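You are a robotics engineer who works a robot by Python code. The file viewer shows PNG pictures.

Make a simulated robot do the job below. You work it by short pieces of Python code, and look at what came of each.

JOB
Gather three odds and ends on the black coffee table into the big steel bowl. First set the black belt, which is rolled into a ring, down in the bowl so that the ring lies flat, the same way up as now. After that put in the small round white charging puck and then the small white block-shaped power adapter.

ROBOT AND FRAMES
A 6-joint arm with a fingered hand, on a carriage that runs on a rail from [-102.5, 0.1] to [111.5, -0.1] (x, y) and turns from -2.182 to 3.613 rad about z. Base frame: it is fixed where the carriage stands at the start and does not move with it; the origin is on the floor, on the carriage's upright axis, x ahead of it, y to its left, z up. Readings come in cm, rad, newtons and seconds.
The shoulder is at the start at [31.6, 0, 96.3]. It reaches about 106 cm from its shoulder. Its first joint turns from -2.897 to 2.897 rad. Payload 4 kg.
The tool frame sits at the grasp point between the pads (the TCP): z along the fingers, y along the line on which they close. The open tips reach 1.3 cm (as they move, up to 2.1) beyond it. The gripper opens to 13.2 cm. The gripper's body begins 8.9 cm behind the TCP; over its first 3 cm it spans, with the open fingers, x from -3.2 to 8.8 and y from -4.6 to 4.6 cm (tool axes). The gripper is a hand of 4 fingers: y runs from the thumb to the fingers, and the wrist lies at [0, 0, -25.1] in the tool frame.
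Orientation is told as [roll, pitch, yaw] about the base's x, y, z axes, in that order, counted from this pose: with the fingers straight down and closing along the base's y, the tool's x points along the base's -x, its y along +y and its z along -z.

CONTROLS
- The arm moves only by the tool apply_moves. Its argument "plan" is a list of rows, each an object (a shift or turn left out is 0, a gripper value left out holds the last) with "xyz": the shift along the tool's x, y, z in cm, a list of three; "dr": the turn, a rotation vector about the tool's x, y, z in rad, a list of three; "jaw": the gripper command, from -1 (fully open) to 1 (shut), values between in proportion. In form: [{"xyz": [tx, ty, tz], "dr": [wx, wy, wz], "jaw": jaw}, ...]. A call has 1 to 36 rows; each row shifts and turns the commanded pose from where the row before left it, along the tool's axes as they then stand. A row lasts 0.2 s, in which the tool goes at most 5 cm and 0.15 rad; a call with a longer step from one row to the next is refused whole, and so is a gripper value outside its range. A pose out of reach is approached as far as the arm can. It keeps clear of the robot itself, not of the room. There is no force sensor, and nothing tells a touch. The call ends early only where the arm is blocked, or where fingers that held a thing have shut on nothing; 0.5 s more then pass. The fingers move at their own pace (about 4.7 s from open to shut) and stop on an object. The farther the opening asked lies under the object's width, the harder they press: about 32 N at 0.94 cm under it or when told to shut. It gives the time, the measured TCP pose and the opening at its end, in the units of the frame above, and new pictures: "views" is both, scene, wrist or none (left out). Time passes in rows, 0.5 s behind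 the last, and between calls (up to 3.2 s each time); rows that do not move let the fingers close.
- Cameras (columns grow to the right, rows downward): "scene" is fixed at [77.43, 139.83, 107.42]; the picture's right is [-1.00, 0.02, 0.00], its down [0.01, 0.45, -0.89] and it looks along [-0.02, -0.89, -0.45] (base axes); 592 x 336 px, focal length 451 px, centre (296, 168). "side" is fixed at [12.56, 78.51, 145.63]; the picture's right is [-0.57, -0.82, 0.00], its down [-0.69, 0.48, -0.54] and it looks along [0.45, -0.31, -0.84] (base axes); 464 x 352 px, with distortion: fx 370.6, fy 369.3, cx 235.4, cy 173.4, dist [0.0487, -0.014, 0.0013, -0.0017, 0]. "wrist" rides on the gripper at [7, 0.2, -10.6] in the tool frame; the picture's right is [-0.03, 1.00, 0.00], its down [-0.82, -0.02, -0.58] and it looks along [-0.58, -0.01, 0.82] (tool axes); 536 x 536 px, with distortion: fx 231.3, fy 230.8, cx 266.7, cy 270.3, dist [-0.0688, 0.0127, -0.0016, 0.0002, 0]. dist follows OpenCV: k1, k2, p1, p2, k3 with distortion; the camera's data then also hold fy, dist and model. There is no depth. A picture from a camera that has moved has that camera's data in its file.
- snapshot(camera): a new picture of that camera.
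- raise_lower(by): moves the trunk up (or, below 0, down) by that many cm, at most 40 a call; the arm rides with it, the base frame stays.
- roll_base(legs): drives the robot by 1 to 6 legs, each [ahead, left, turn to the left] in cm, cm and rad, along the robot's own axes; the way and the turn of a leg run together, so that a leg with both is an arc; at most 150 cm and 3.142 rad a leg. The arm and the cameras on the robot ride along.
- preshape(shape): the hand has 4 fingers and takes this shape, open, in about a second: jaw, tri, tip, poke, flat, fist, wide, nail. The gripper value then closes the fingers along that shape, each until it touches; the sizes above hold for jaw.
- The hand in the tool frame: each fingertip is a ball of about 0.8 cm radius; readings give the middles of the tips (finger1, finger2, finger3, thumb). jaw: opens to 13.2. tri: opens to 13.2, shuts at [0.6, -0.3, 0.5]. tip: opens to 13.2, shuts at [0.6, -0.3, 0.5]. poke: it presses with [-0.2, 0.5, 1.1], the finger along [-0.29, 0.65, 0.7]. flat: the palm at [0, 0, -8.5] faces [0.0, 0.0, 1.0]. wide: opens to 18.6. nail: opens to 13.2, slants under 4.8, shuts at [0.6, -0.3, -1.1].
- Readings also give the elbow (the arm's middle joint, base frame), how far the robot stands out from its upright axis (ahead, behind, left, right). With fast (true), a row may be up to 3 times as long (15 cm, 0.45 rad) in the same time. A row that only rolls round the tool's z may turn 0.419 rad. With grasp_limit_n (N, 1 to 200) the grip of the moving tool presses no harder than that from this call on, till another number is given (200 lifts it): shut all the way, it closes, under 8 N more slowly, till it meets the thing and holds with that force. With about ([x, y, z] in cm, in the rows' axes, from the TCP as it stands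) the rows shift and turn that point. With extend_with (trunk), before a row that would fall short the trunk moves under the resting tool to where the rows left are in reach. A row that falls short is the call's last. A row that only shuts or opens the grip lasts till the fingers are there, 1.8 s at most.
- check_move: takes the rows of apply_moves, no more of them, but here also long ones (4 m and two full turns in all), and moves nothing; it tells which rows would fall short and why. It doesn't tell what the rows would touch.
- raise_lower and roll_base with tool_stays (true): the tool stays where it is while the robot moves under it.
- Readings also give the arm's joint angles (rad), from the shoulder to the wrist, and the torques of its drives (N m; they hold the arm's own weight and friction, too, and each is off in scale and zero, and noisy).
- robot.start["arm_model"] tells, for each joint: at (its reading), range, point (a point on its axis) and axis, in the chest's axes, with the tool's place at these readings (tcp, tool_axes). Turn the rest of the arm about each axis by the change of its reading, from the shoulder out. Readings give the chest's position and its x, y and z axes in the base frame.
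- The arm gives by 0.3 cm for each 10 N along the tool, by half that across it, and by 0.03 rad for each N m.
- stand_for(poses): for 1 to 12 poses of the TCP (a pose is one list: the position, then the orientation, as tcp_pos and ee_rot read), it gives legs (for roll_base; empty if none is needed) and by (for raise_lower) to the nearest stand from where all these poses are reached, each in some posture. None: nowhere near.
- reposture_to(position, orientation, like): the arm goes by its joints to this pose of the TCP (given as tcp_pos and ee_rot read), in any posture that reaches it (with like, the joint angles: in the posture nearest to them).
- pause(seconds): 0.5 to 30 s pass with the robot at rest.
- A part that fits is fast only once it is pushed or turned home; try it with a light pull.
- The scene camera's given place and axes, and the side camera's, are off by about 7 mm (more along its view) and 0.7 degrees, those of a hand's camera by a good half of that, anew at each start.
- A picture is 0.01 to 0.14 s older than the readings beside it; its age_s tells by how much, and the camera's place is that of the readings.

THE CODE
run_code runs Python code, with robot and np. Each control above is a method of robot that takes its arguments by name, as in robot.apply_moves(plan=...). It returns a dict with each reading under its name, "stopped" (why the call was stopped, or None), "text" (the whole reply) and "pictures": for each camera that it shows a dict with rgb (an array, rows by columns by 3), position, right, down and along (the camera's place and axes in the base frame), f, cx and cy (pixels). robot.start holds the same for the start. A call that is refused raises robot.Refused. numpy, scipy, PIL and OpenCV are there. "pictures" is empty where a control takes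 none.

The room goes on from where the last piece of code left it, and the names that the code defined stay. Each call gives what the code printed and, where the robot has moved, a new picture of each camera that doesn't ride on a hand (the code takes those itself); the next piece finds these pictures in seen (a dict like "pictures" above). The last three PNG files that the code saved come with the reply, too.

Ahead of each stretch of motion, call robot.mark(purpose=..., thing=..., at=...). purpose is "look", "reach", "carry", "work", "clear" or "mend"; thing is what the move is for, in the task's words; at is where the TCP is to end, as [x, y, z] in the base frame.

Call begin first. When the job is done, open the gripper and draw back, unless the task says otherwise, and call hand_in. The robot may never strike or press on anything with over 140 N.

Request:
begin()

```text
The code runs in /workdir/runs/start0.
t: 0.0
tcp_pos: [72.38, 19.68, 81.81]
ee_rot: [0.0, 0.0, 0.0]
grip_width: 13.22
shape: jaw
fingertips: [[1.85, 7.37, 0.5], [-1.81, 7.38, 0.53], [-1.73, -7.36, 0.51], [1.86, -7.31, 0.56]]
joint angles: [-0.45, 0.372, 0.0, 2.115, 0.0, 0.654, -1.121]
joint torques: [1.12, -15.89, -0.5, -6.53, -0.13, 0.03, 0.09]
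elbow: [48.59, 8.1, 134.44]
trunk travel left (down, up): [-27.7, 35.1]
robot x, y, heading: [-0.1, 0.39, 0.003]
stands out: [134.5, 125.5, 29.7, 23.8]
chest position: [31.6, -0.05, 96.36]
chest axes: [[1.0, 0.0, 0.0], [0.0, 1.0, 0.0], [0.0, 0.0, 1.0]]
at 0 s; pictures: scene, side
```

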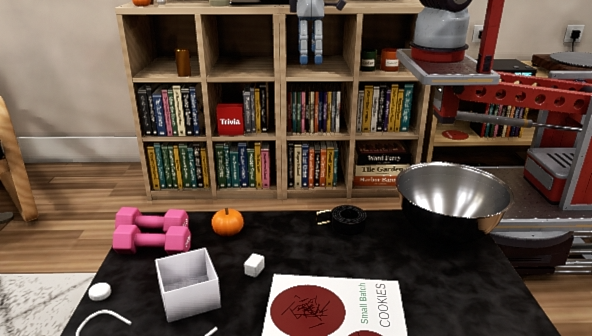

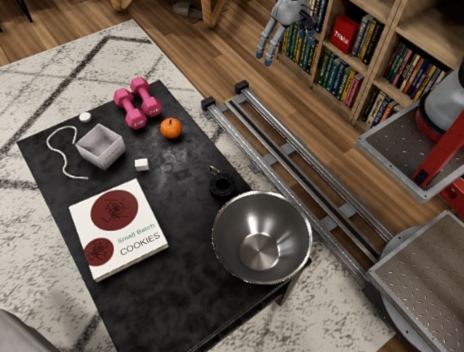

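```python
from PIL import Image
import cv2
s=robot.start
print(s.keys())
for k,v in s.items():
    if k not in('pictures','text'): print(k,v)
for c,p in s['pictures'].items():
    print(c,{k:v for k,v in p.items() if k!='rgb'})
def save(img,name,sc=3,crop=None):
    if crop: img=img[crop[1]:crop[3],crop[0]:crop[2]]
    Image.fromarray(cv2.resize(img,None,fx=sc,fy=sc,interpolation=cv2.INTER_CUBIC)).save(name)
save(s['pictures']['scene']['rgb'],'a.png')
save(s['pictures']['side']['rgb'],'b.png')
w=robot.snapshot(camera='wrist')
print({k:v for k,v in w['pictures']['wrist'].items() if k!='rgb'})
save(w['pictures']['wrist']['rgb'],'c.png',2)
```

```text
dict_keys(['stopped', 'text', 't', 'tcp_pos', 'ee_rot', 'grip_width', 'shape', 'fingertips', 'joint angles', 'joint torques', 'elbow', 'trunk travel left (down, up)', 'robot x, y, heading', 'stands out', 'chest position', 'chest axes', 'pictures', 'arm_model'])
stopped None
t 0.0
tcp_pos [72.38, 19.68, 81.81]
ee_rot [0.0, 0.0, 0.0]
grip_width 13.22
shape jaw
fingertips [[1.85, 7.37, 0.5], [-1.81, 7.38, 0.53], [-1.73, -7.36, 0.51], [1.86, -7.31, 0.56]]
joint angles [-0.45, 0.372, 0.0, 2.115, 0.0, 0.654, -1.121]
joint torques [1.12, -15.89, -0.5, -6.53, -0.13, 0.03, 0.09]
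elbow [48.59, 8.1, 134.44]
trunk travel left (down, up) [-27.7, 35.1]
robot x, y, heading [-0.1, 0.39, 0.003]
stands out [134.5, 125.5, 29.7, 23.8]
chest position [31.6, -0.05, 96.36]
chest axes [[1.0, 0.0, 0.0], [0.0, 1.0, 0.0], [0.0, 0.0, 1.0]]
arm_model {'at': [-0.45082, 0.37123, 0.0, 2.11569, -0.00017, 0.65467, -1.11998], 'range': [[-2.86234, 2.86234], [-1.46608, 2.05949], [0.0, 0.0], [0.03491, 2.56563], [-2.86234, 2.86234], [-2.00713, 2.00713], [-3.00197, 3.00197]], 'point': [[0.0, 0.0, -16.25], [0.0, 0.0, 0.0], [4.15, 2.01, 11.85], [17.2, 8.33, 38.06], [26.66, 12.9, 30.96], [40.67, 19.68, 10.68], [40.67, 19.68, 3.68]], 'axis': [[0.0, 0.0, -1.0], [-0.4356, 0.9001, 0.0], [0.0, 0.0, 0.0], [-0.4356, 0.9001, 0.0], [0.5482, 0.2653, -0.7932], [-0.4357, 0.9001, -0.0001], [0.0001, 0.0, -1.0]], 'slides': [False, False, False, False, False, False, False], 'tcp': [40.67, 19.68, -14.46], 'tool_axes': [[-1.0, -0.0001, -0.0001], [-0.0001, 1.0, 0.0], [0.0001, 0.0, -1.0]]}
scene {'position': array([ 77.43, 139.83, 107.42]), 'right': array([-0.9998,  0.0202,  0.    ]), 'down': array([ 0.0091,  0.4485, -0.8938]), 'along': array([-0.0181, -0.8936, -0.4485]), 'f': 451.0, 'cx': 296.0, 'cy': 168.0, 'age_s': 0.126}
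wrist {'position': array([65.31, 19.84, 92.6 ]), 'right': array([ 2.530e-02,  9.997e-01, -1.000e-04]), 'down': array([ 0.8166, -0.0206,  0.5768]), 'along': array([ 0.5766, -0.0147, -0.8169]), 'f': 231.3, 'cx': 266.7, 'cy': 270.3, 'fy': 230.8, 'dist': array([-0.0688,  0.0127, -0.0016,  0.0002,  0.    ]), 'model': 'radial', 'age_s': 0.033}
side {'position': array([ 12.56,  78.51, 145.63]), 'right': array([-0.5679, -0.8231,  0.    ]), 'down': array([-0.6904,  0.4763, -0.5445]), 'along': array([ 0.4482, -0.3092, -0.8388]), 'f': 370.6, 'cx': 235.4, 'cy': 173.4, 'fy': 369.3, 'dist': array([ 0.0487, -0.014 ,  0.0013, -0.0017,  0.    ]), 'model': 'radial', 'age_s': 0.107}
{'position': array([65.31, 19.84, 92.6 ]), 'right': array([ 2.530e-02,  9.997e-01, -1.000e-04]), 'down': array([ 0.8166, -0.0206,  0.5768]), 'along': array([ 0.5766, -0.0147, -0.8169]), 'f': 231.3, 'cx': 266.7, 'cy': 270.3, 'fy': 230.8, 'dist': array([-0.0688,  0.0127, -0.0016,  0.0002,  0.    ]), 'model': 'radial', 'age_s': 0.033}
at 0 s; pictures: a.png, b.png, c.png
```

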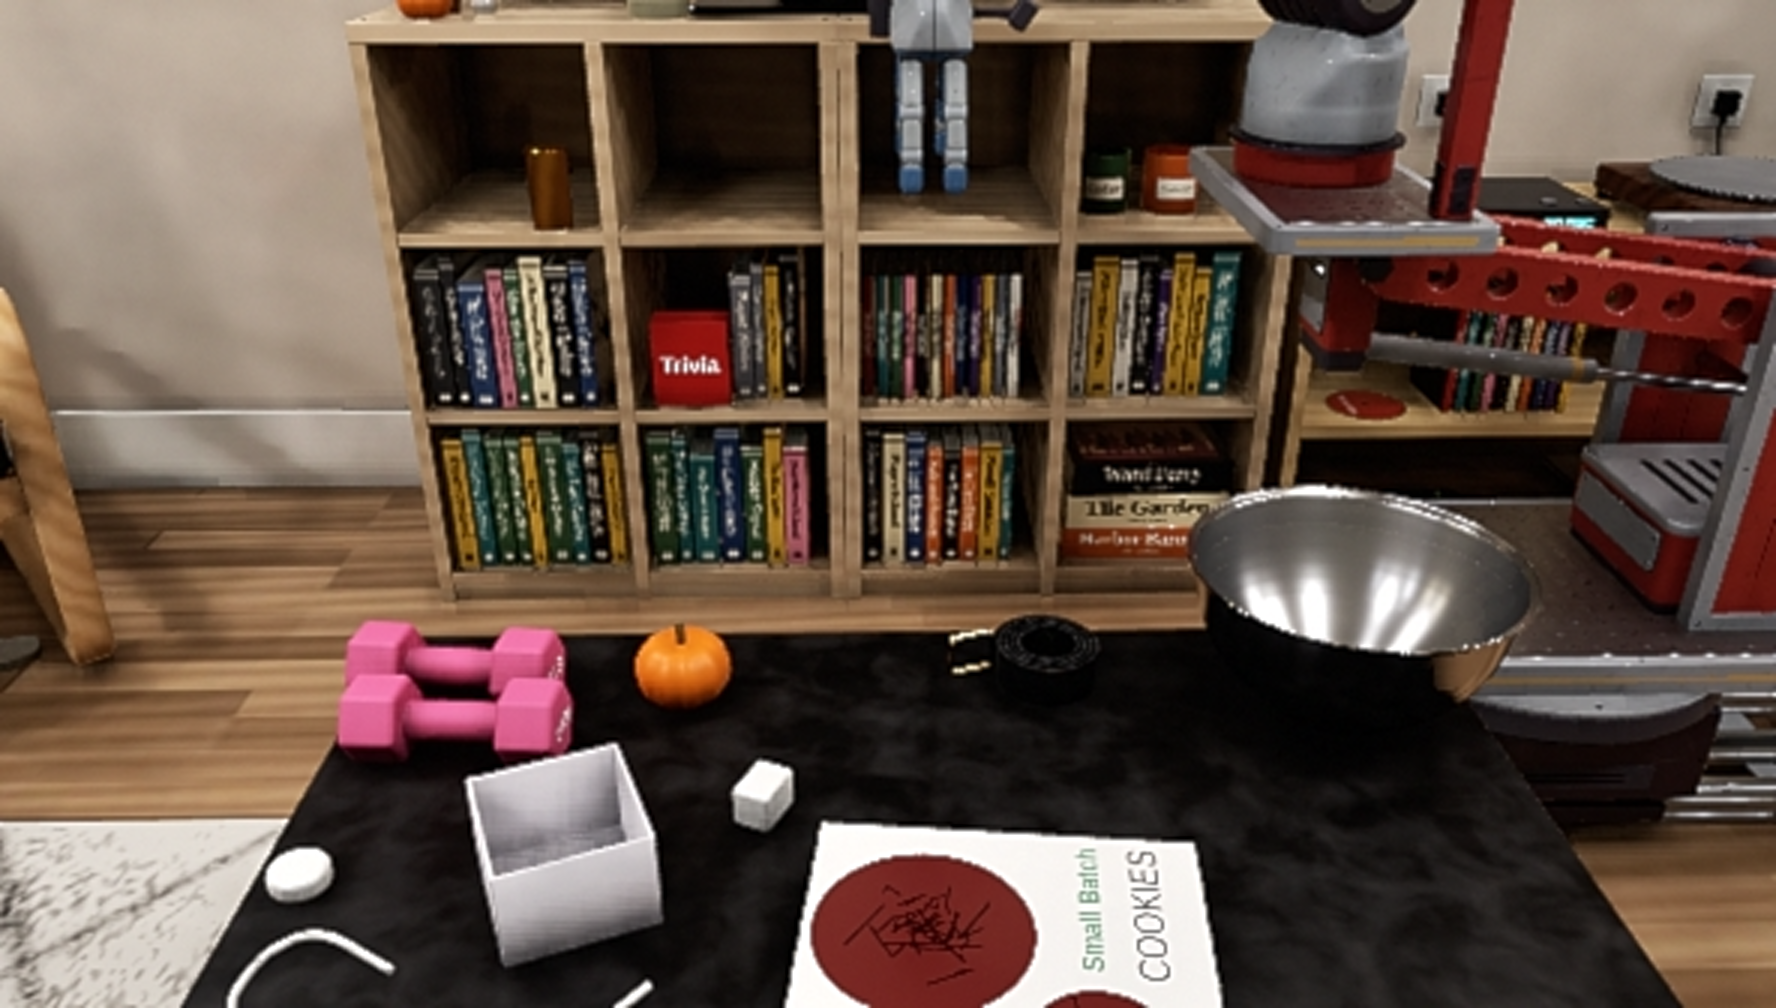

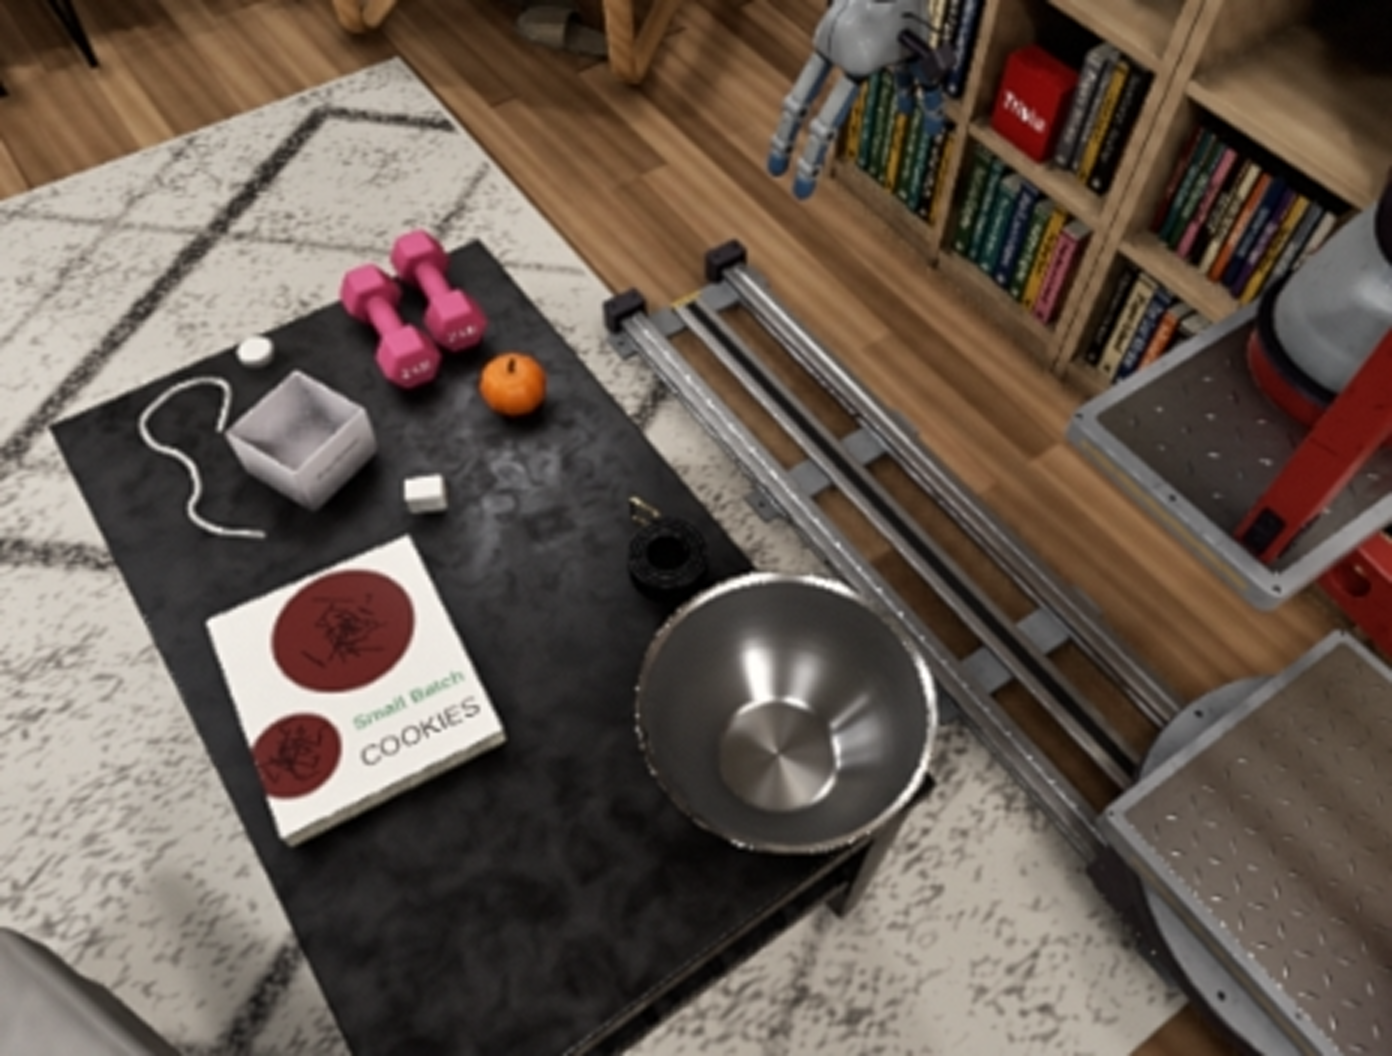

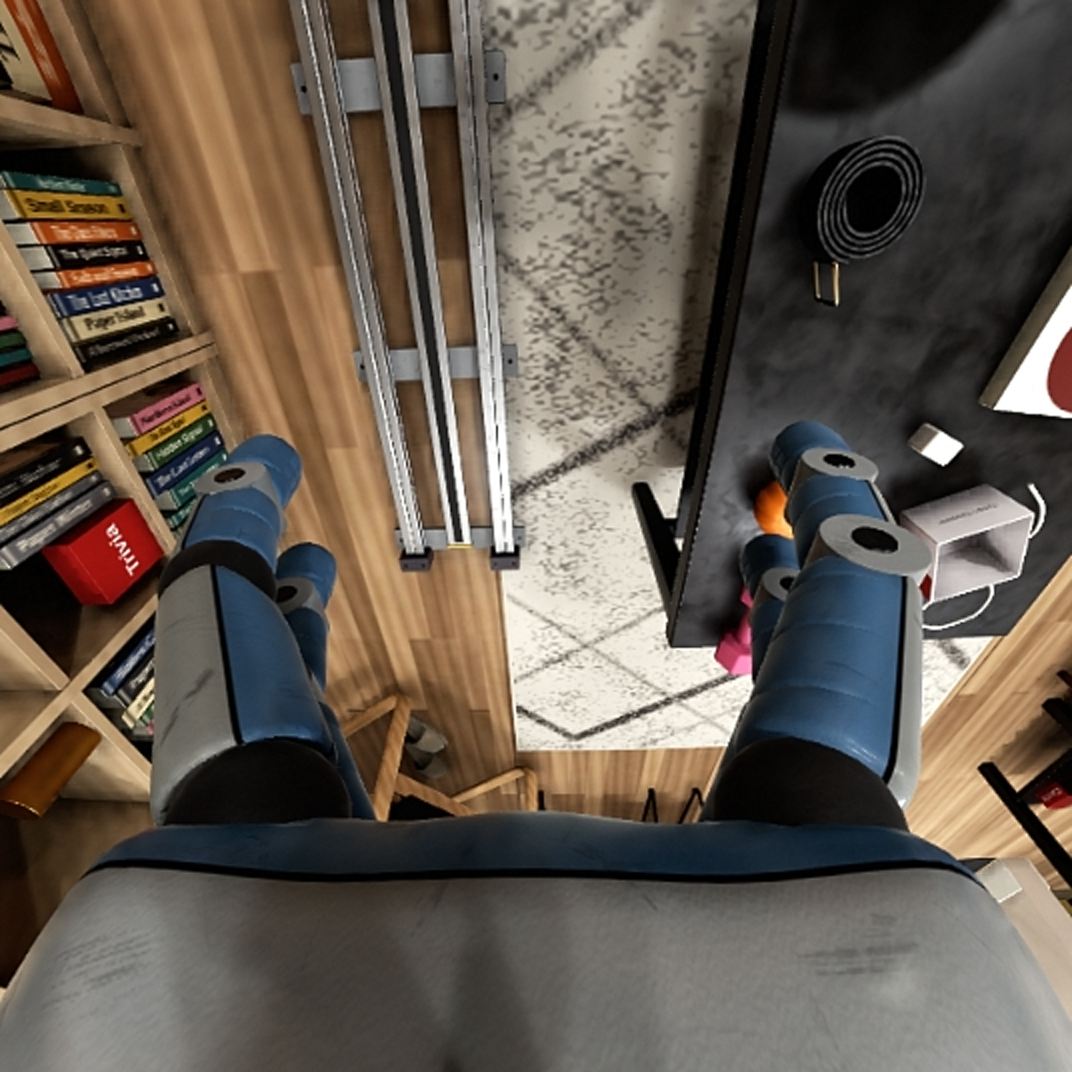

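```python
from scipy.spatial.transform import Rotation as Rot
P0=dict(s['pictures']); 
def K(p): return np.array([[p['f'],0,p['cx']],[0,p.get('fy',p['f']),p['cy']],[0,0,1.]])
def D(p): return np.array(p.get('dist',np.zeros(5)),float)
def Rc(p): return np.array([p['right'],p['down'],p['along']],float)
def ray(p,u,v):
    n=cv2.undistortPointsIter(np.array([[[u,v]]],float),K(p),D(p),None,None,(3,100,1e-10))[0,0]
    d=Rc(p).T@np.array([n[0],n[1],1]); return np.array(p['position'],float),d/np.linalg.norm(d)
def proj(p,X):
    X=np.atleast_2d(np.array(X,float)); c=(X-p['position'])@Rc(p).T
    return cv2.projectPoints(c,np.zeros(3),np.zeros(3),K(p),D(p))[0][:,0]
def onz(p,u,v,z):
    o,d=ray(p,u,v); return o+d*(z-o[2])/d[2]
def tri(obs):
    A=np.zeros((3,3));b=np.zeros(3);rs=[]
    for p,u,v in obs:
        o,d=ray(p,u,v);M=np.eye(3)-np.outer(d,d);A+=M;b+=M@o;rs.append((o,M))
    X=np.linalg.solve(A,b); return X.round(2),[round(float(np.linalg.norm(M@(X-o))),2) for o,M in rs]
def zoom(p,crop,sc,name=None,gamma=1.0,pts=None,step=10):
    img=p['rgb'][crop[1]:crop[3],crop[0]:crop[2]]
    img=(255*(img/255.)**gamma).astype(np.uint8)
    im=cv2.resize(img,None,fx=sc,fy=sc,interpolation=cv2.INTER_CUBIC)
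    for u in range(crop[0],crop[2]):
        if u%step==0:
            x=int((u-crop[0]+.5)*sc);cv2.line(im,(x,0),(x,8),(0,255,0),1);cv2.putText(im,str(u),(x-12,20),0,.4,(0,255,0))
    for v in range(crop[1],crop[3]):
        if v%step==0:
            y=int((v-crop[1]+.5)*sc);cv2.line(im,(0,y),(8,y),(0,255,0),1);cv2.putText(im,str(v),(10,y+4),0,.4,(0,255,0))
    if pts is not None:
        for u,v in proj(p,pts):
            if abs(u)<3000 and abs(v)<3000: cv2.circle(im,(int((u-crop[0]+.5)*sc),int((v-crop[1]+.5)*sc)),2,(255,0,0),-1)
    if name: Image.fromarray(im).save(name)
    return im
zoom(P0['scene'],(300,150,520,260),7,'a.png',0.5)
zoom(P0['side'],(190,150,330,300),7,'b.png',0.5)
zoom(P0['wrist'],(380,50,500,250),6,'c.png',0.6)
f=lambda U,V,k=3:((U+.5)/k-.5,(V+.5)/k-.5)
S,Sd,W=P0['scene'],P0['side'],P0['wrist']
print('puck',tri([(S,*f(299,868)),(Sd,*f(254,348))]))
print('adapter',tri([(S,*f(763,780)),(Sd,*f(424,487)),(W,*f(941,447,2))]))
print('pumpkin stem',tri([(S,*f(680,626)),(Sd,*f(512,360))]))
print('book c1',tri([(S,*f(822,823)),(Sd,*f(408,536)),(W,*f(994,407,2))]))
print('book c2',tri([(S,*f(1195,843)),(Sd,*f(504,731))]))
print('belt top',tri([(S,*f(1047,642)),(Sd,*f(667,553)),(W,*f(873,198,2))]))
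print('table corner',tri([(Sd,*f(477,239)),(W,*f(675,646,2))]))
```

```text
puck (array([114.  ,  71.95,  47.84]), [0.17, 0.17])
adapter (array([85.3 , 64.18, 47.82]), [0.68, 0.68, 0.65])
pumpkin stem (array([92.  , 49.79, 52.09]), [0.25, 0.25])
book c1 (array([81.01, 68.36, 47.4 ]), [0.61, 0.6, 0.6])
book c2 (array([56.13, 71.31, 48.21]), [0.04, 0.04])
belt top (array([63.36, 47.69, 48.35]), [0.62, 0.64, 0.58])
table corner (array([120.53,  40.52,  43.53]), [0.09, 0.09])
at 0 s; pictures: a.png, b.png, c.png
```

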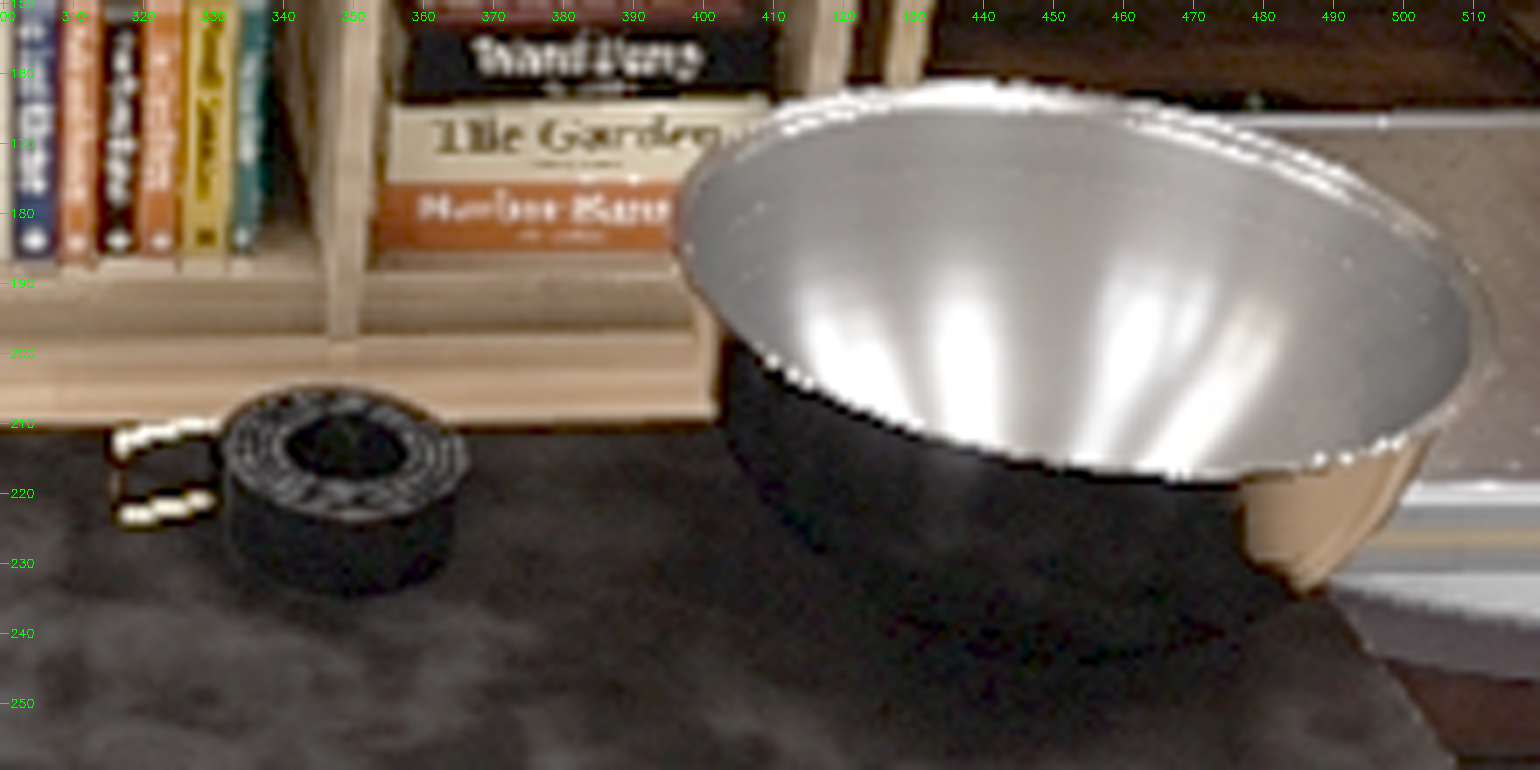

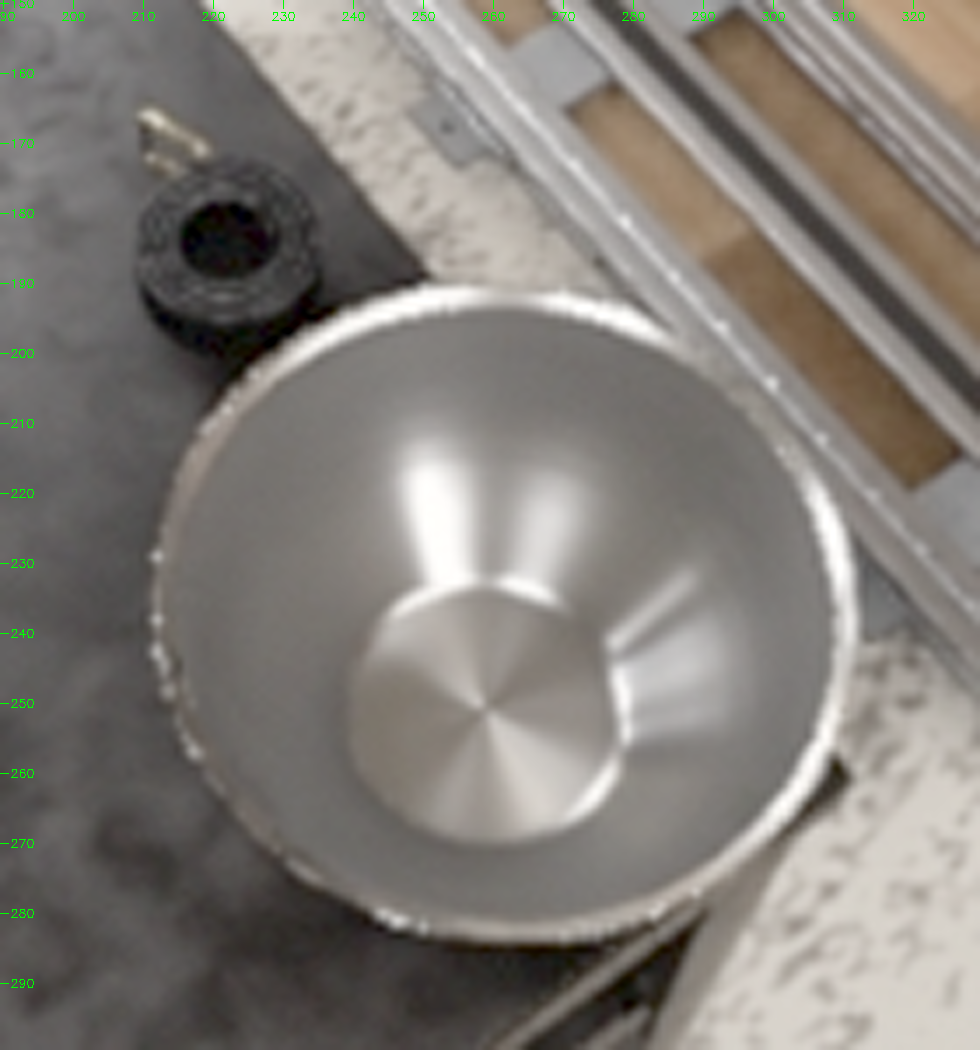

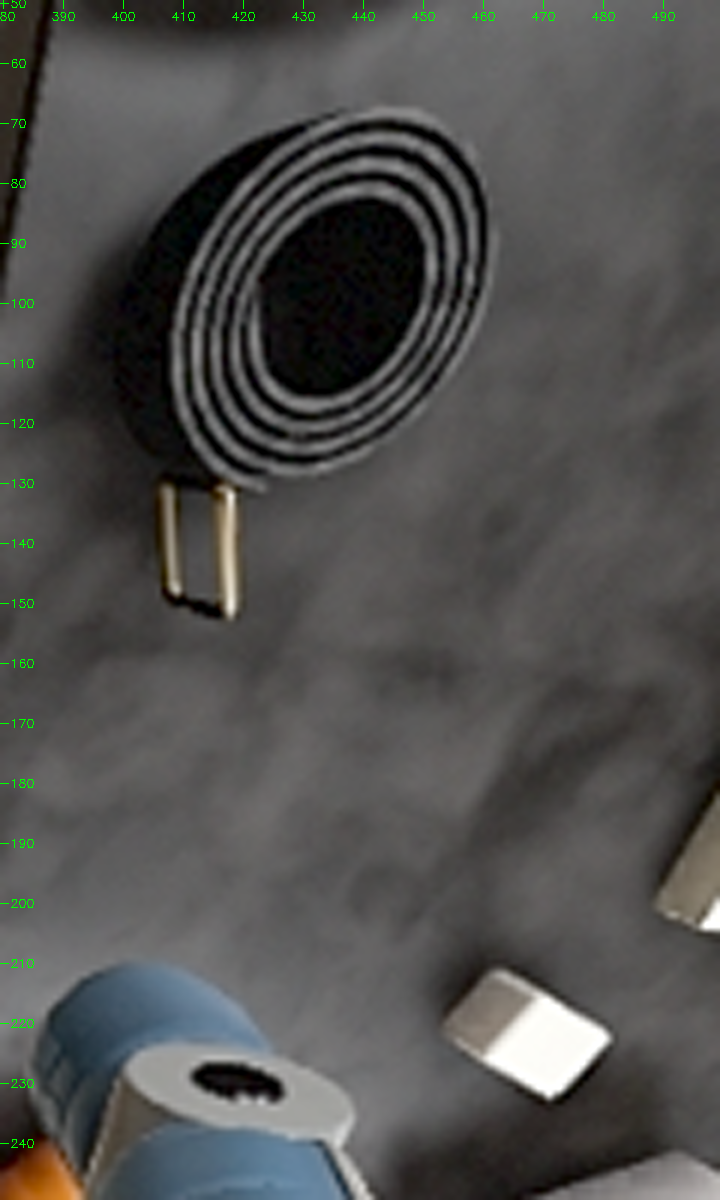

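```python
from scipy.optimize import least_squares
def g(U,V,crop,sc): return (crop[0]+(U+.5)/sc-.5,crop[1]+(V+.5)/sc-.5)
rimS=[g(U,V,(300,150),7) for U,V in [(675,230),(720,150),(850,90),(980,80),(1130,100),(1300,153),(1430,228),(1496,330),(1450,415),(1330,465),(1180,482),(1000,462),(850,410),(730,330)]]
rimD=[g(U,V,(190,150),7) for U,V in [(151,600),(195,432),(300,330),(480,284),(650,318),(780,420),(858,600),(825,770),(700,900),(530,945),(390,925),(260,845),(175,730)]]
def fitc(sets,x0):
    def r(x):
        o=[]
        for p,pts in sets:
            for u,v in pts:
                X=onz(p,u,v,x[2]);o.append(np.hypot(X[0]-x[0],X[1]-x[1])-x[3])
        return o
    R=least_squares(r,x0);return R.x.round(2),np.round(R.fun,2)
print(fitc([(S,rimS),(Sd,rimD)],[40,50,55,13]))
flo=[g(U,V,(190,150),7) for U,V in [(350,715),(390,622),(485,586),(575,615),(622,720),(585,805),(495,842),(400,812)]]
for z in (44,45,46):
    X=np.array([onz(Sd,u,v,z) for u,v in flo]);c=onz(Sd,*g(487,710,(190,150),7),z);print(z,c,np.linalg.norm(X-c,axis=1).round(1))
bS=[g(U,V,(300,150),7) for U,V in [(222,450),(260,403),(340,386),(420,405),(468,455),(430,505),(350,522),(265,502)]]
bD=[g(U,V,(190,150),7) for U,V in [(137,250),(165,190),(235,158),(295,185),(320,245),(290,305),(225,326),(160,305)]]
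bW=[g(U,V,(380,50),6) for U,V in [(170,345),(215,215),(300,130),(390,107),(470,155),(495,240),(460,370),(380,452),(300,477),(200,445)]]
print(fitc([(S,bS),(Sd,bD),(W,bW)],[63,48,48,4]))
print(fitc([(S,bS),(W,bW)],[63,48,48,4])[0],fitc([(Sd,bD),(W,bW)],[63,48,48,4])[0],fitc([(S,bS),(Sd,bD)],[63,48,48,4])[0])
zoom(S,(70,230,290,336),7,'a.png',0.8)
zoom(Sd,(40,90,170,190),9,'b.png',0.8)
im1=zoom(S,(280,0,350,80),8,None,0.8);im2=zoom(Sd,(245,0,330,80),8,None,0.8)
Image.fromarray(np.hstack([im1,im2])).save('c.png')
```

```text
(array([40.45, 51.27, 57.94, 12.89]), array([-0.56, -0.68,  0.11,  0.4 ,  0.15, -0.06, -0.05, -0.06, -0.11,
       -0.  ,  0.31,  0.46,  0.19, -0.26, -0.15,  0.19,  0.31,  0.12,
        0.15, -0.  ,  0.01, -0.03, -0.03, -0.13, -0.09, -0.15, -0.07]))
44 [41.0603134  50.55876408 44.        ] [5.6 5.5 5.5 5.7 5.5 5.5 5.5 5.6]
45 [40.77988131 50.83379346 45.        ] [5.6 5.4 5.4 5.6 5.5 5.4 5.4 5.6]
46 [40.49944922 51.10882284 46.        ] [5.5 5.4 5.4 5.6 5.4 5.4 5.4 5.5]
(array([63.43, 47.42, 48.28,  4.26]), array([-0.7 , -0.3 ,  0.44,  0.69,  0.69,  0.23, -0.1 , -0.52,  0.54,
        0.11, -0.08, -0.81, -0.98, -0.27,  0.33,  0.78,  0.59,  0.3 ,
       -0.03, -0.42, -0.73, -0.6 , -0.1 ,  0.15,  0.21,  0.58]))
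[63.36 47.06 48.21  4.29] [63.95 47.72 47.2   4.3 ] [63.05 48.52 49.14  4.18]
at 0 s; pictures: a.png, b.png, c.png
```

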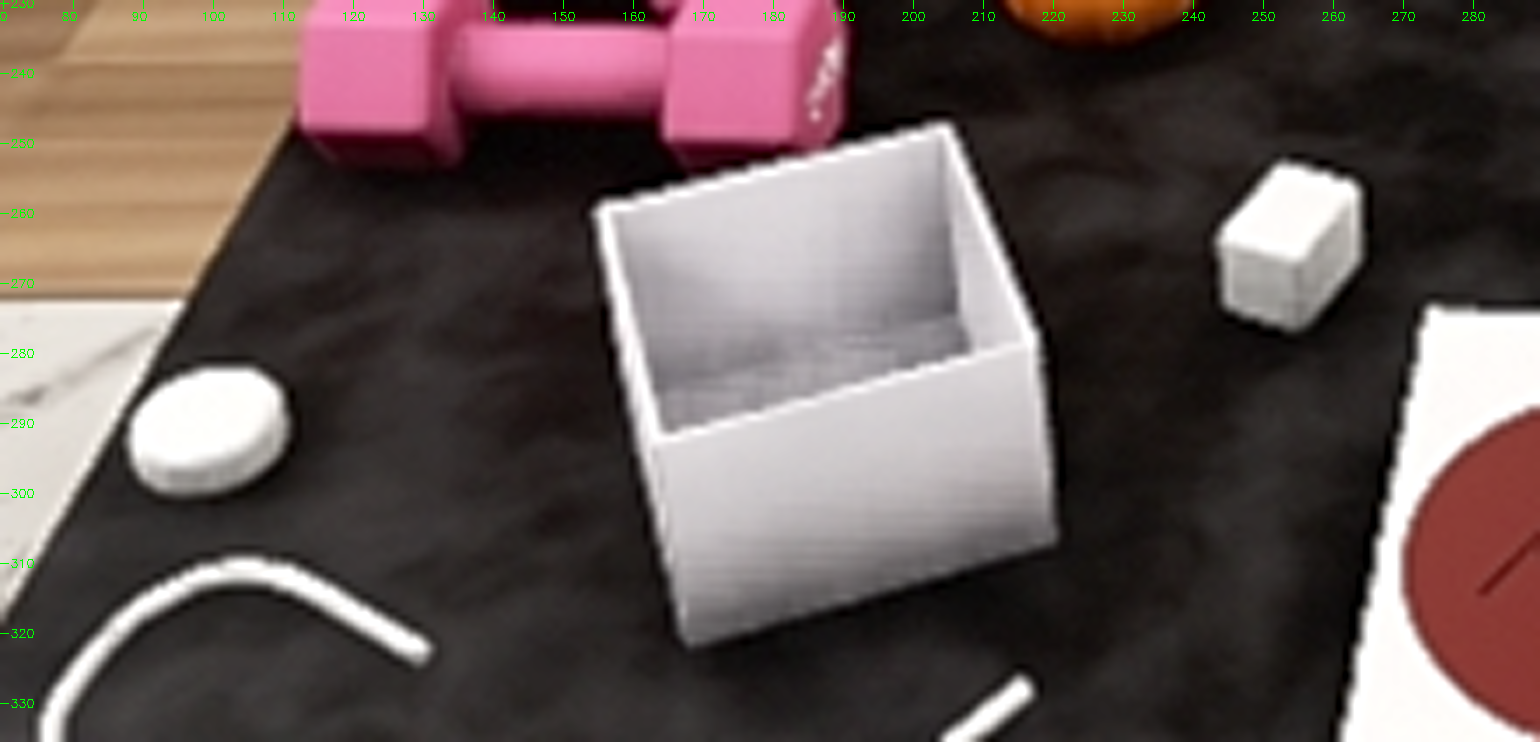

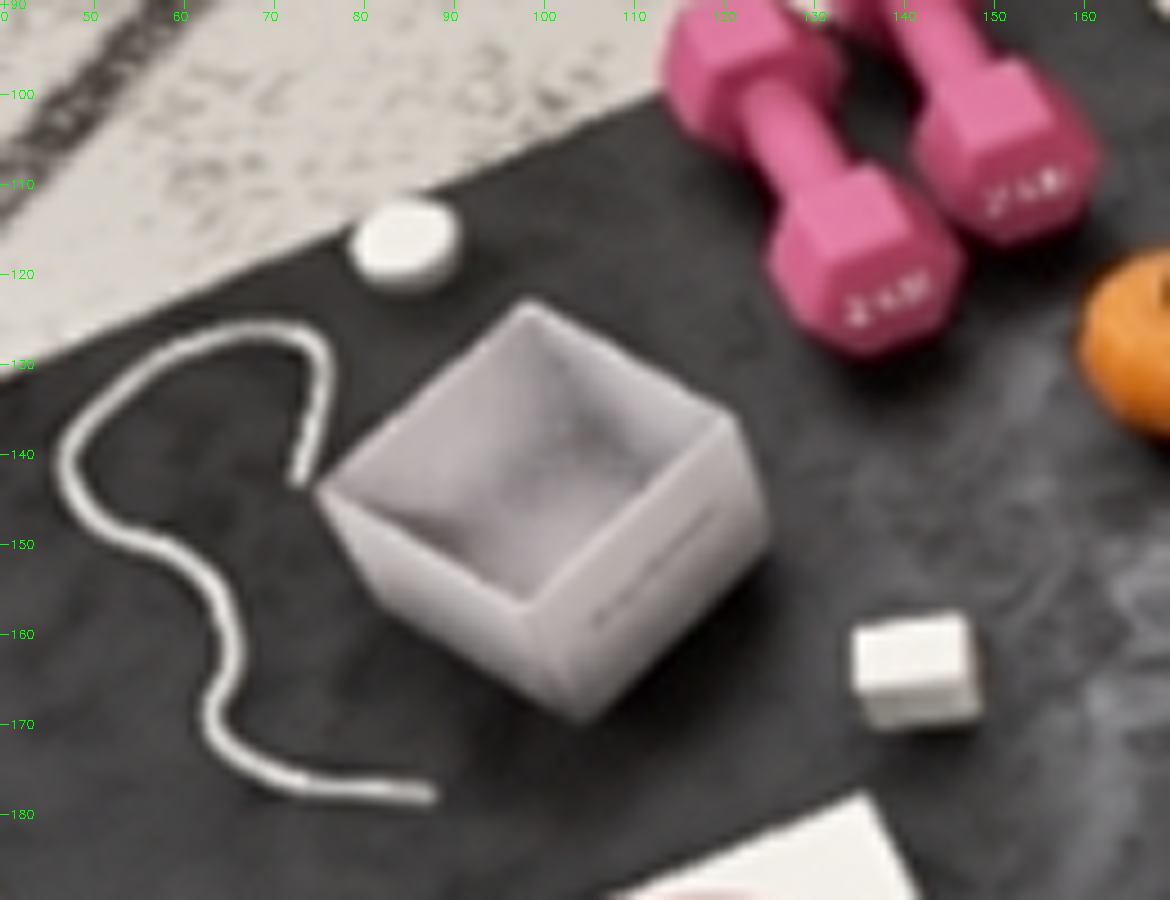

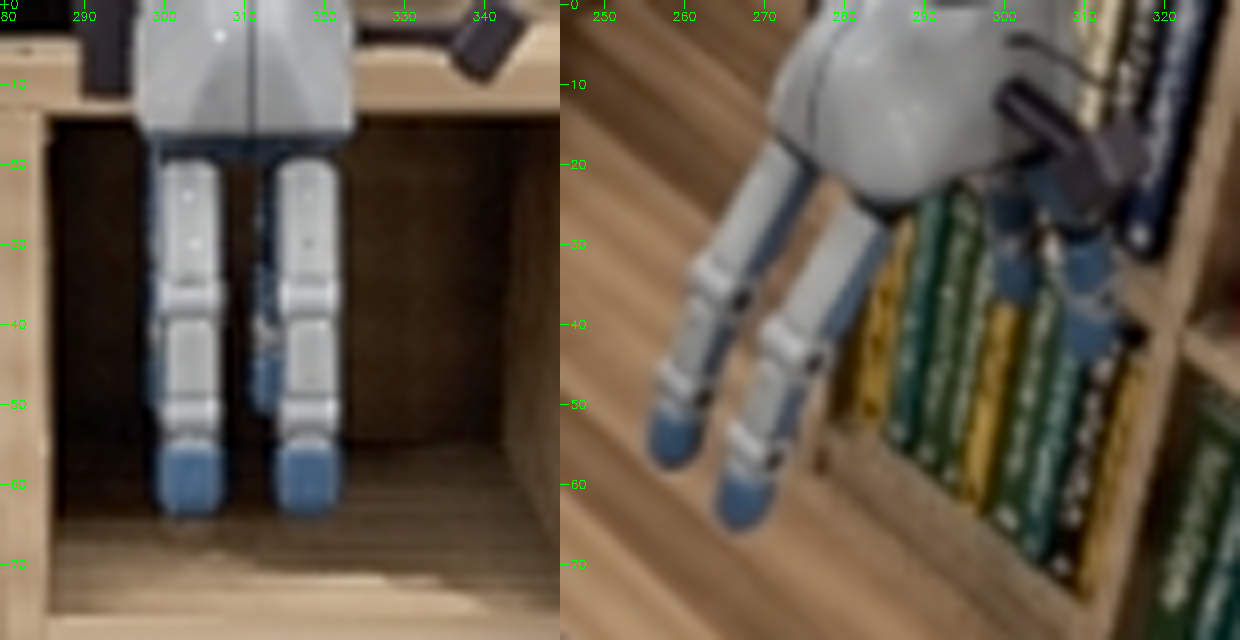

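```python
def Rtool(e): return Rot.from_euler('xyz',e).as_matrix()@np.diag([-1.,1,-1])
gS=lambda U,V:g(U,V,(70,230),7); gD=lambda U,V:g(U,V,(40,90),9); gW=lambda U,V:g(U,V,(380,50),6)
im=zoom(W,(430,200,536,330),8,'a.png',0.8)
T=np.array(s['tcp_pos'])+np.array(s['fingertips'])@Rtool(s['ee_rot']).T
print(T);print(proj(S,T),proj(Sd,T),proj(W,T))
zoom(W,(130,0,400,340),4,'b.png',0.8)
zoom(Sd,(140,60,370,260),6,'c.png',0.8)
```

```text
[[70.53 27.05 81.31]
 [74.19 27.06 81.28]
 [74.11 12.32 81.3 ]
 [70.52 12.37 81.25]]
[[314.50394043  58.63947033]
 [299.85229872  58.83836522]
 [298.66771138  46.48624055]
 [311.54223709  46.65105134]] [[271.95686676  59.31088163]
 [263.37767873  51.68197939]
 [306.70472072  31.37052313]
 [315.2352132   38.52648767]] [[403.24718958 225.64966577]
 [385.28677704 279.31150438]
 [151.71206818 283.15436819]
 [133.03263185 231.27065459]]
at 0 s; pictures: a.png, b.png, c.png
```

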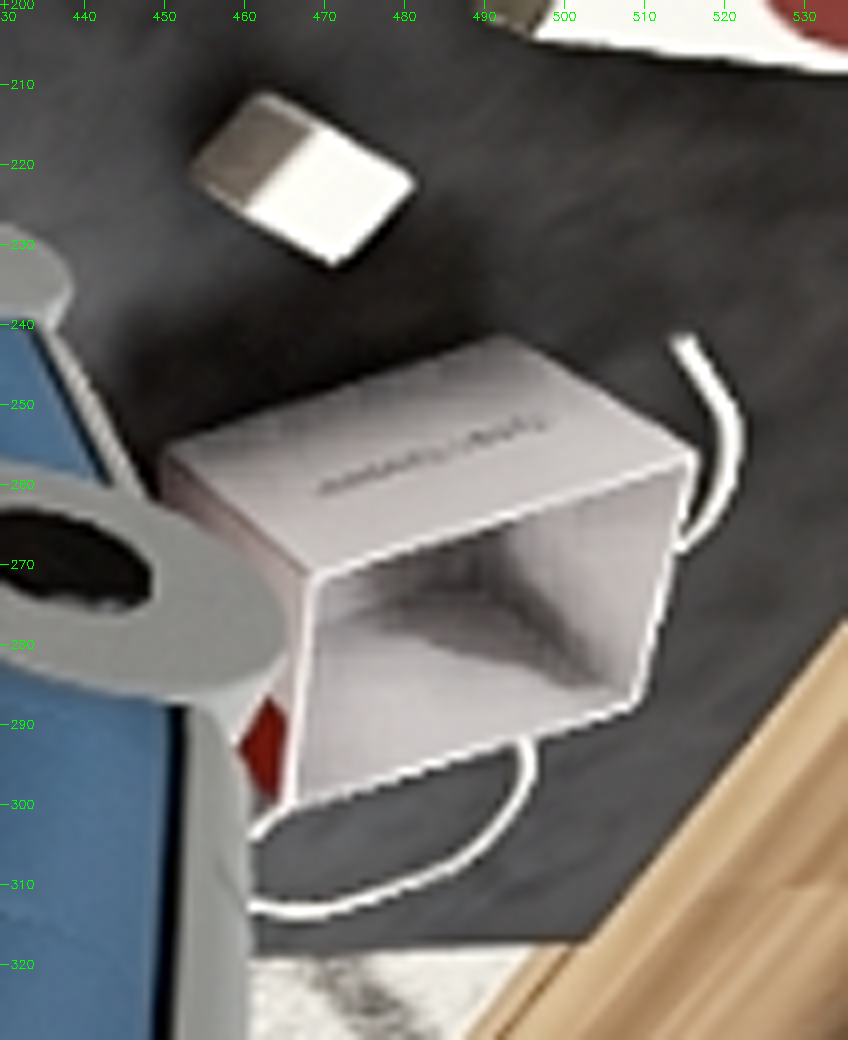

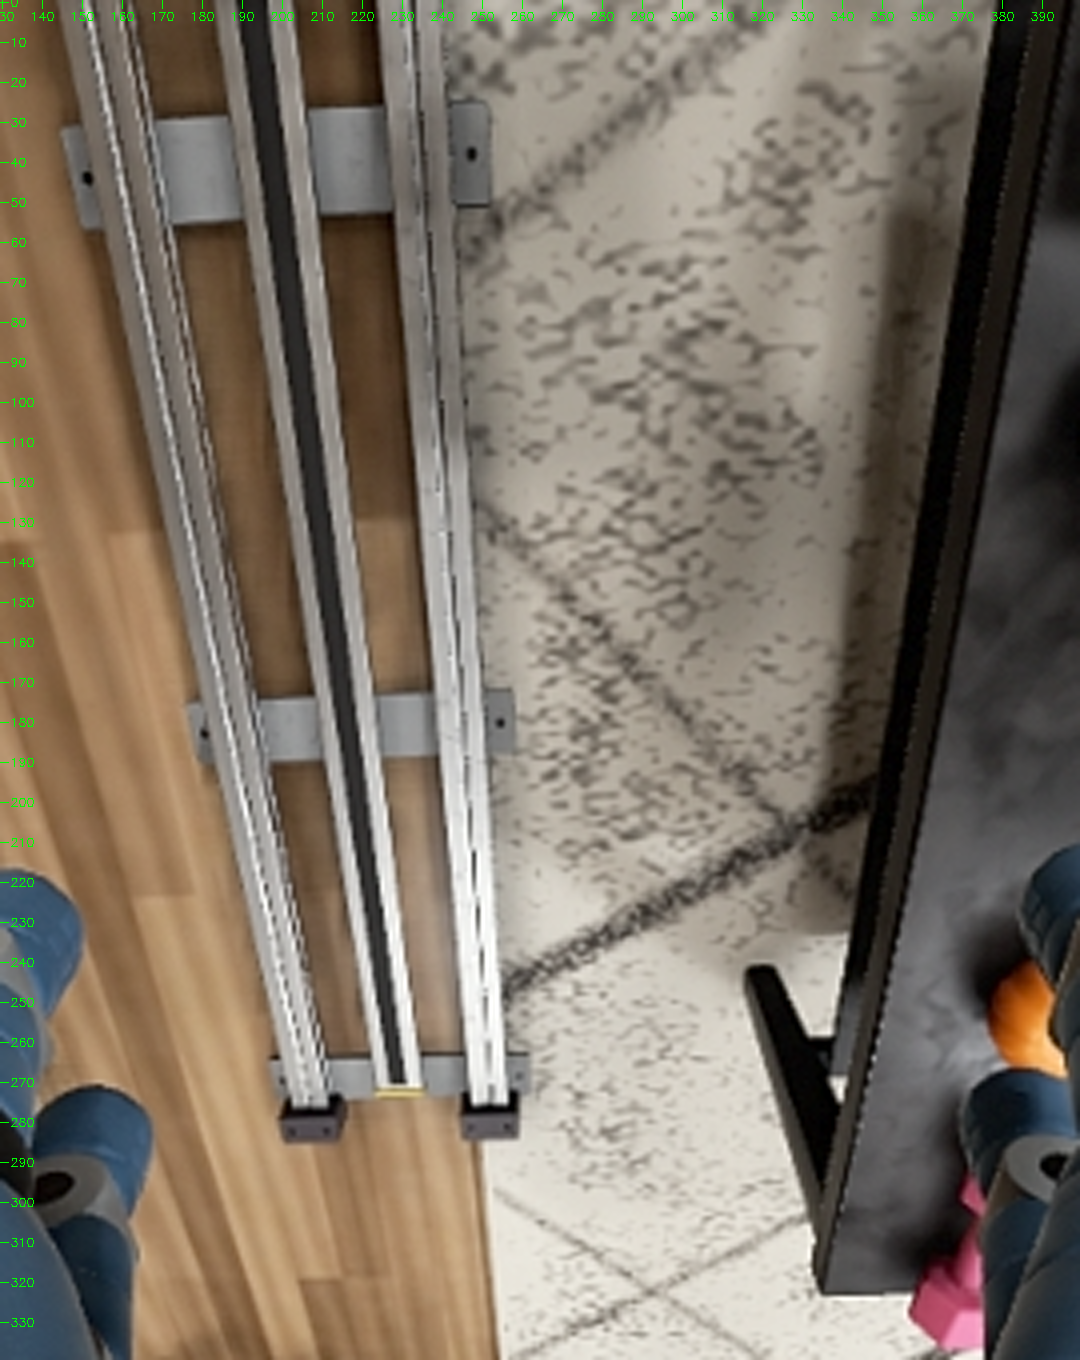

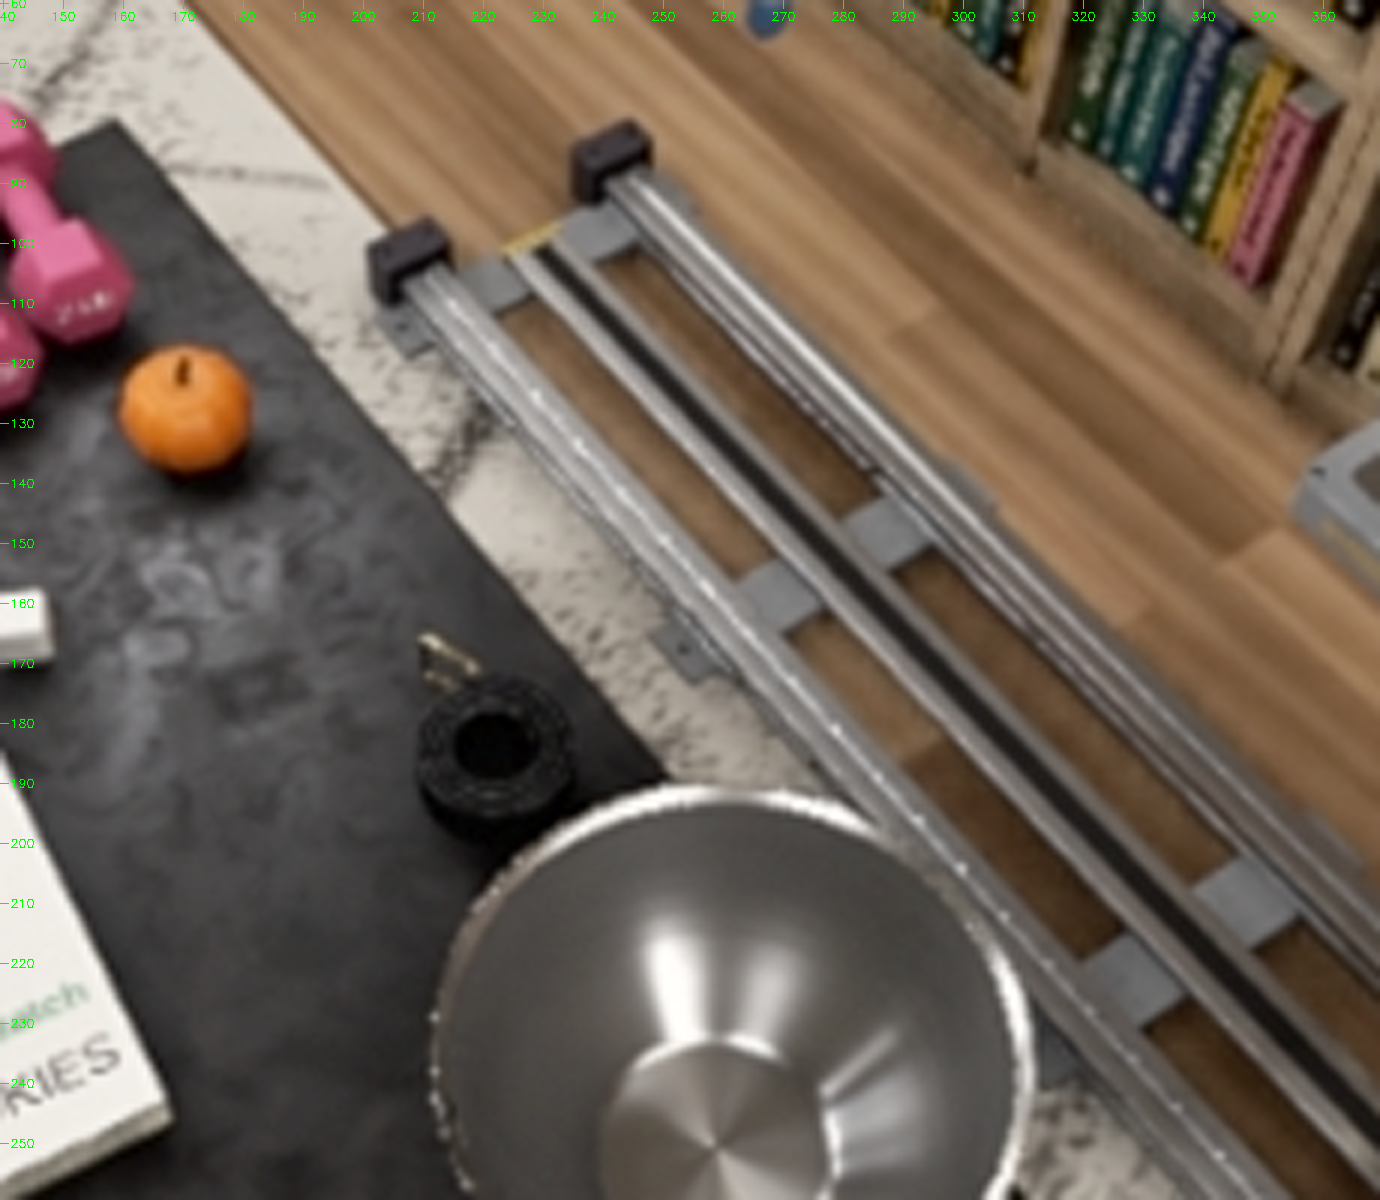

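```python
gW2=lambda U,V:g(U,V,(430,200),8); gW3=lambda U,V:g(U,V,(130,0),4); gD3=lambda U,V:g(U,V,(140,60),6)
pics={'S':S,'D':Sd,'W0':W}
obs={
'boxA':{'S':gS(945,127),'D':gD(730,414),'W0':gW2(312,578)},
'boxB':{'S':gS(1034,341),'D':gD(527,612),'W0':gW2(694,457)},
'boxC':{'S':gS(657,441),'D':gD(319,489),'W0':gW2(636,706)},
'boxD':{'S':gS(598,208),'D':gD(529,302),'W0':gW2(288,807)},
'boxBb':{'S':gS(1057,541),'D':gD(583,722),'W0':gW2(508,335)},
'boxAb':{'D':gD(773,535),'W0':gW2(160,447)},
'cordend':{'S':gS(1028,686),'D':gD(434,795),'W0':gW2(680,339)},
'cordend2':{'S':gS(427,655),'D':gD(298,486)},
'ad1':{'S':gS(1285,160),'D':gD(964,612),'W0':gW2(244,208)},
'ad2':{'S':gS(1360,181),'D':gD(973,676),'W0':gW2(320,123)},
'ad3':{'S':gS(1297,260),'D':gD(857,690),'W0':gW2(415,183)},
'ad4':{'S':gS(1217,238),'D':gD(852,627),'W0':gW2(337,267)},
'book1':{'S':gS(1427,307),'D':gD(865,791),'W0':gW2(535,38)},
'book2':{'S':f(1195,843),'D':gD3(166,1099)},
'stem':{'S':f(680,626),'D':gD3(185,361)},
'puck':{'S':gS(207,417),'D':gD(405,237)},
'tc':{'D':gD3(116,118),'W0':gW3(823,1293)},
'bolt':{'D':gD3(684,649),'W0':gW3(500,722)},
'yel':{'D':gD3(531,240),'W0':gW3(399,1092)},
'buckle':{'S':g(118,440,(300,150),7),'D':gD3(425,637),'W0':gW(231,613)},
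'belt':{'S':g(346,450,(300,150),7),'D':gD3(496,745),'W0':gW(342,295)},
}
known=[('S',T[0],(318,61)),('S',T[1],(303.1,61)),('D',T[0],(267.3,62.5)),('D',T[1],(258.7,54.7)),('D',T[3],(310.5,41.7)),('D',T[2],(301.6,34.5)),('S',T[3],(314.8,48.5))]
def corr(p,d):
    q=dict(p);R=Rc(p);R2=Rot.from_rotvec(d[3:]).as_matrix()@R
    q['position']=np.array(p['position'])+R.T@d[:3];q['right'],q['down'],q['along']=R2;return q
def BA(extra=None):
    names=list(obs);X0=np.array([tri([(pics[c],*uv) for c,uv in obs[n].items()])[0] for n in names])
    def cams(x): return {c:corr(p,x[{'S':0,'D':6,'W':12}[c[0]]:][:6]) for c,p in pics.items()}
    sig=np.array([.5,.5,.9,.008,.008,.008]*2+[.25,.25,.4,.005,.005,.005])
    def r(x):
        C=cams(x);X=dict(zip(names,x[18:].reshape(-1,3)));o=list(x[:18]/sig)
        for n in names:
            for c,uv in obs[n].items(): o+=list((proj(C[c],X[n])[0]-uv)/(0.8 if c[0]=='W' else .5))
        for c,Y,uv in known: o+=list((proj(C[c],Y)[0]-uv)/(2 if c[0]=='W' else .8))
        for grp in (['boxA','boxB','boxC','boxD'],['boxBb','boxAb','tc'],['ad1','ad2','ad3','ad4'],['book1','book2'],['cordend','cordend2']):
            z=np.array([X[n][2] for n in grp]);o+=list((z-z.mean())/.12)
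        o.append((X['yel'][1]+.1)/.3)
        if extra:o+=extra(X,C)
        return np.array(o)
    R=least_squares(r,np.r_[np.zeros(18),X0.ravel()],loss='soft_l1',x_scale='jac')
    print('cost',R.cost,len(R.fun));print(R.x[:18].reshape(3,6).round(3))
    X=dict(zip(names,R.x[18:].reshape(-1,3)))
    return R.x[:18],cams(R.x),X
dx,C,X=BA()
for n in X: print(n,X[n].round(2))
print(fitc([(C['S'],rimS),(C['D'],rimD)],[40,50,55,13]))
print(fitc([(C['S'],bS),(C['D'],bD),(C['W0'],bW)],[63,48,48,4]))
print(onz(C['D'],*g(487,710,(190,150),7),X['tc'][2]+.3))
```

```text
cost 5.5788777970599766 158
[[-0.419 -0.164 -0.029 -0.003  0.004 -0.   ]
 [ 0.344 -0.219 -0.277 -0.004 -0.008 -0.001]
 [-0.046  0.014 -0.12  -0.     0.001  0.003]]
boxA [95.31 64.57 52.23]
boxB [91.41 73.97 52.19]
boxC [100.4   77.69  52.24]
boxD [104.33  68.24  52.24]
boxBb [91.34 74.07 45.32]
boxAb [95.34 64.7  45.27]
cordend [91.32 79.57 45.6 ]
cordend2 [107.13  78.22  45.61]
ad1 [85.87 61.   48.15]
ad2 [83.46 62.04 48.11]
ad3 [85.17 65.68 48.09]
ad4 [87.64 64.62 48.1 ]
book1 [81.33 67.37 47.68]
book2 [56.57 70.   47.67]
stem [92.99 47.85 51.3 ]
puck [115.62  70.17  46.63]
tc [118.8   39.23  45.29]
bolt [87.37 14.41  1.37]
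yel [ 1.2986e+02 -6.0000e-02  2.4800e+00]
buckle [71.32 46.15 48.77]
belt [63.5  46.79 48.68]
(array([40.58, 49.77, 57.6 , 13.08]), array([-0.4 , -0.47,  0.33,  0.57,  0.22, -0.13, -0.22, -0.25, -0.25,
       -0.08,  0.3 ,  0.49,  0.25, -0.16, -0.19,  0.03,  0.1 , -0.1 ,
       -0.03, -0.13, -0.03,  0.02,  0.09,  0.03,  0.07, -0.03, -0.02]))
(array([63.59, 46.71, 48.52,  4.24]), array([-0.04, -0.02,  0.25,  0.17,  0.08, -0.04,  0.09,  0.05, -0.18,
       -0.37,  0.07, -0.17, -0.22,  0.07,  0.16,  0.21,  0.09, -0.01,
       -0.06, -0.18, -0.25, -0.11,  0.19,  0.16, -0.02,  0.1 ]))
[40.45951001 49.65355751 45.58588493]
at 0 s; pictures: none, as the robot has not moved
```

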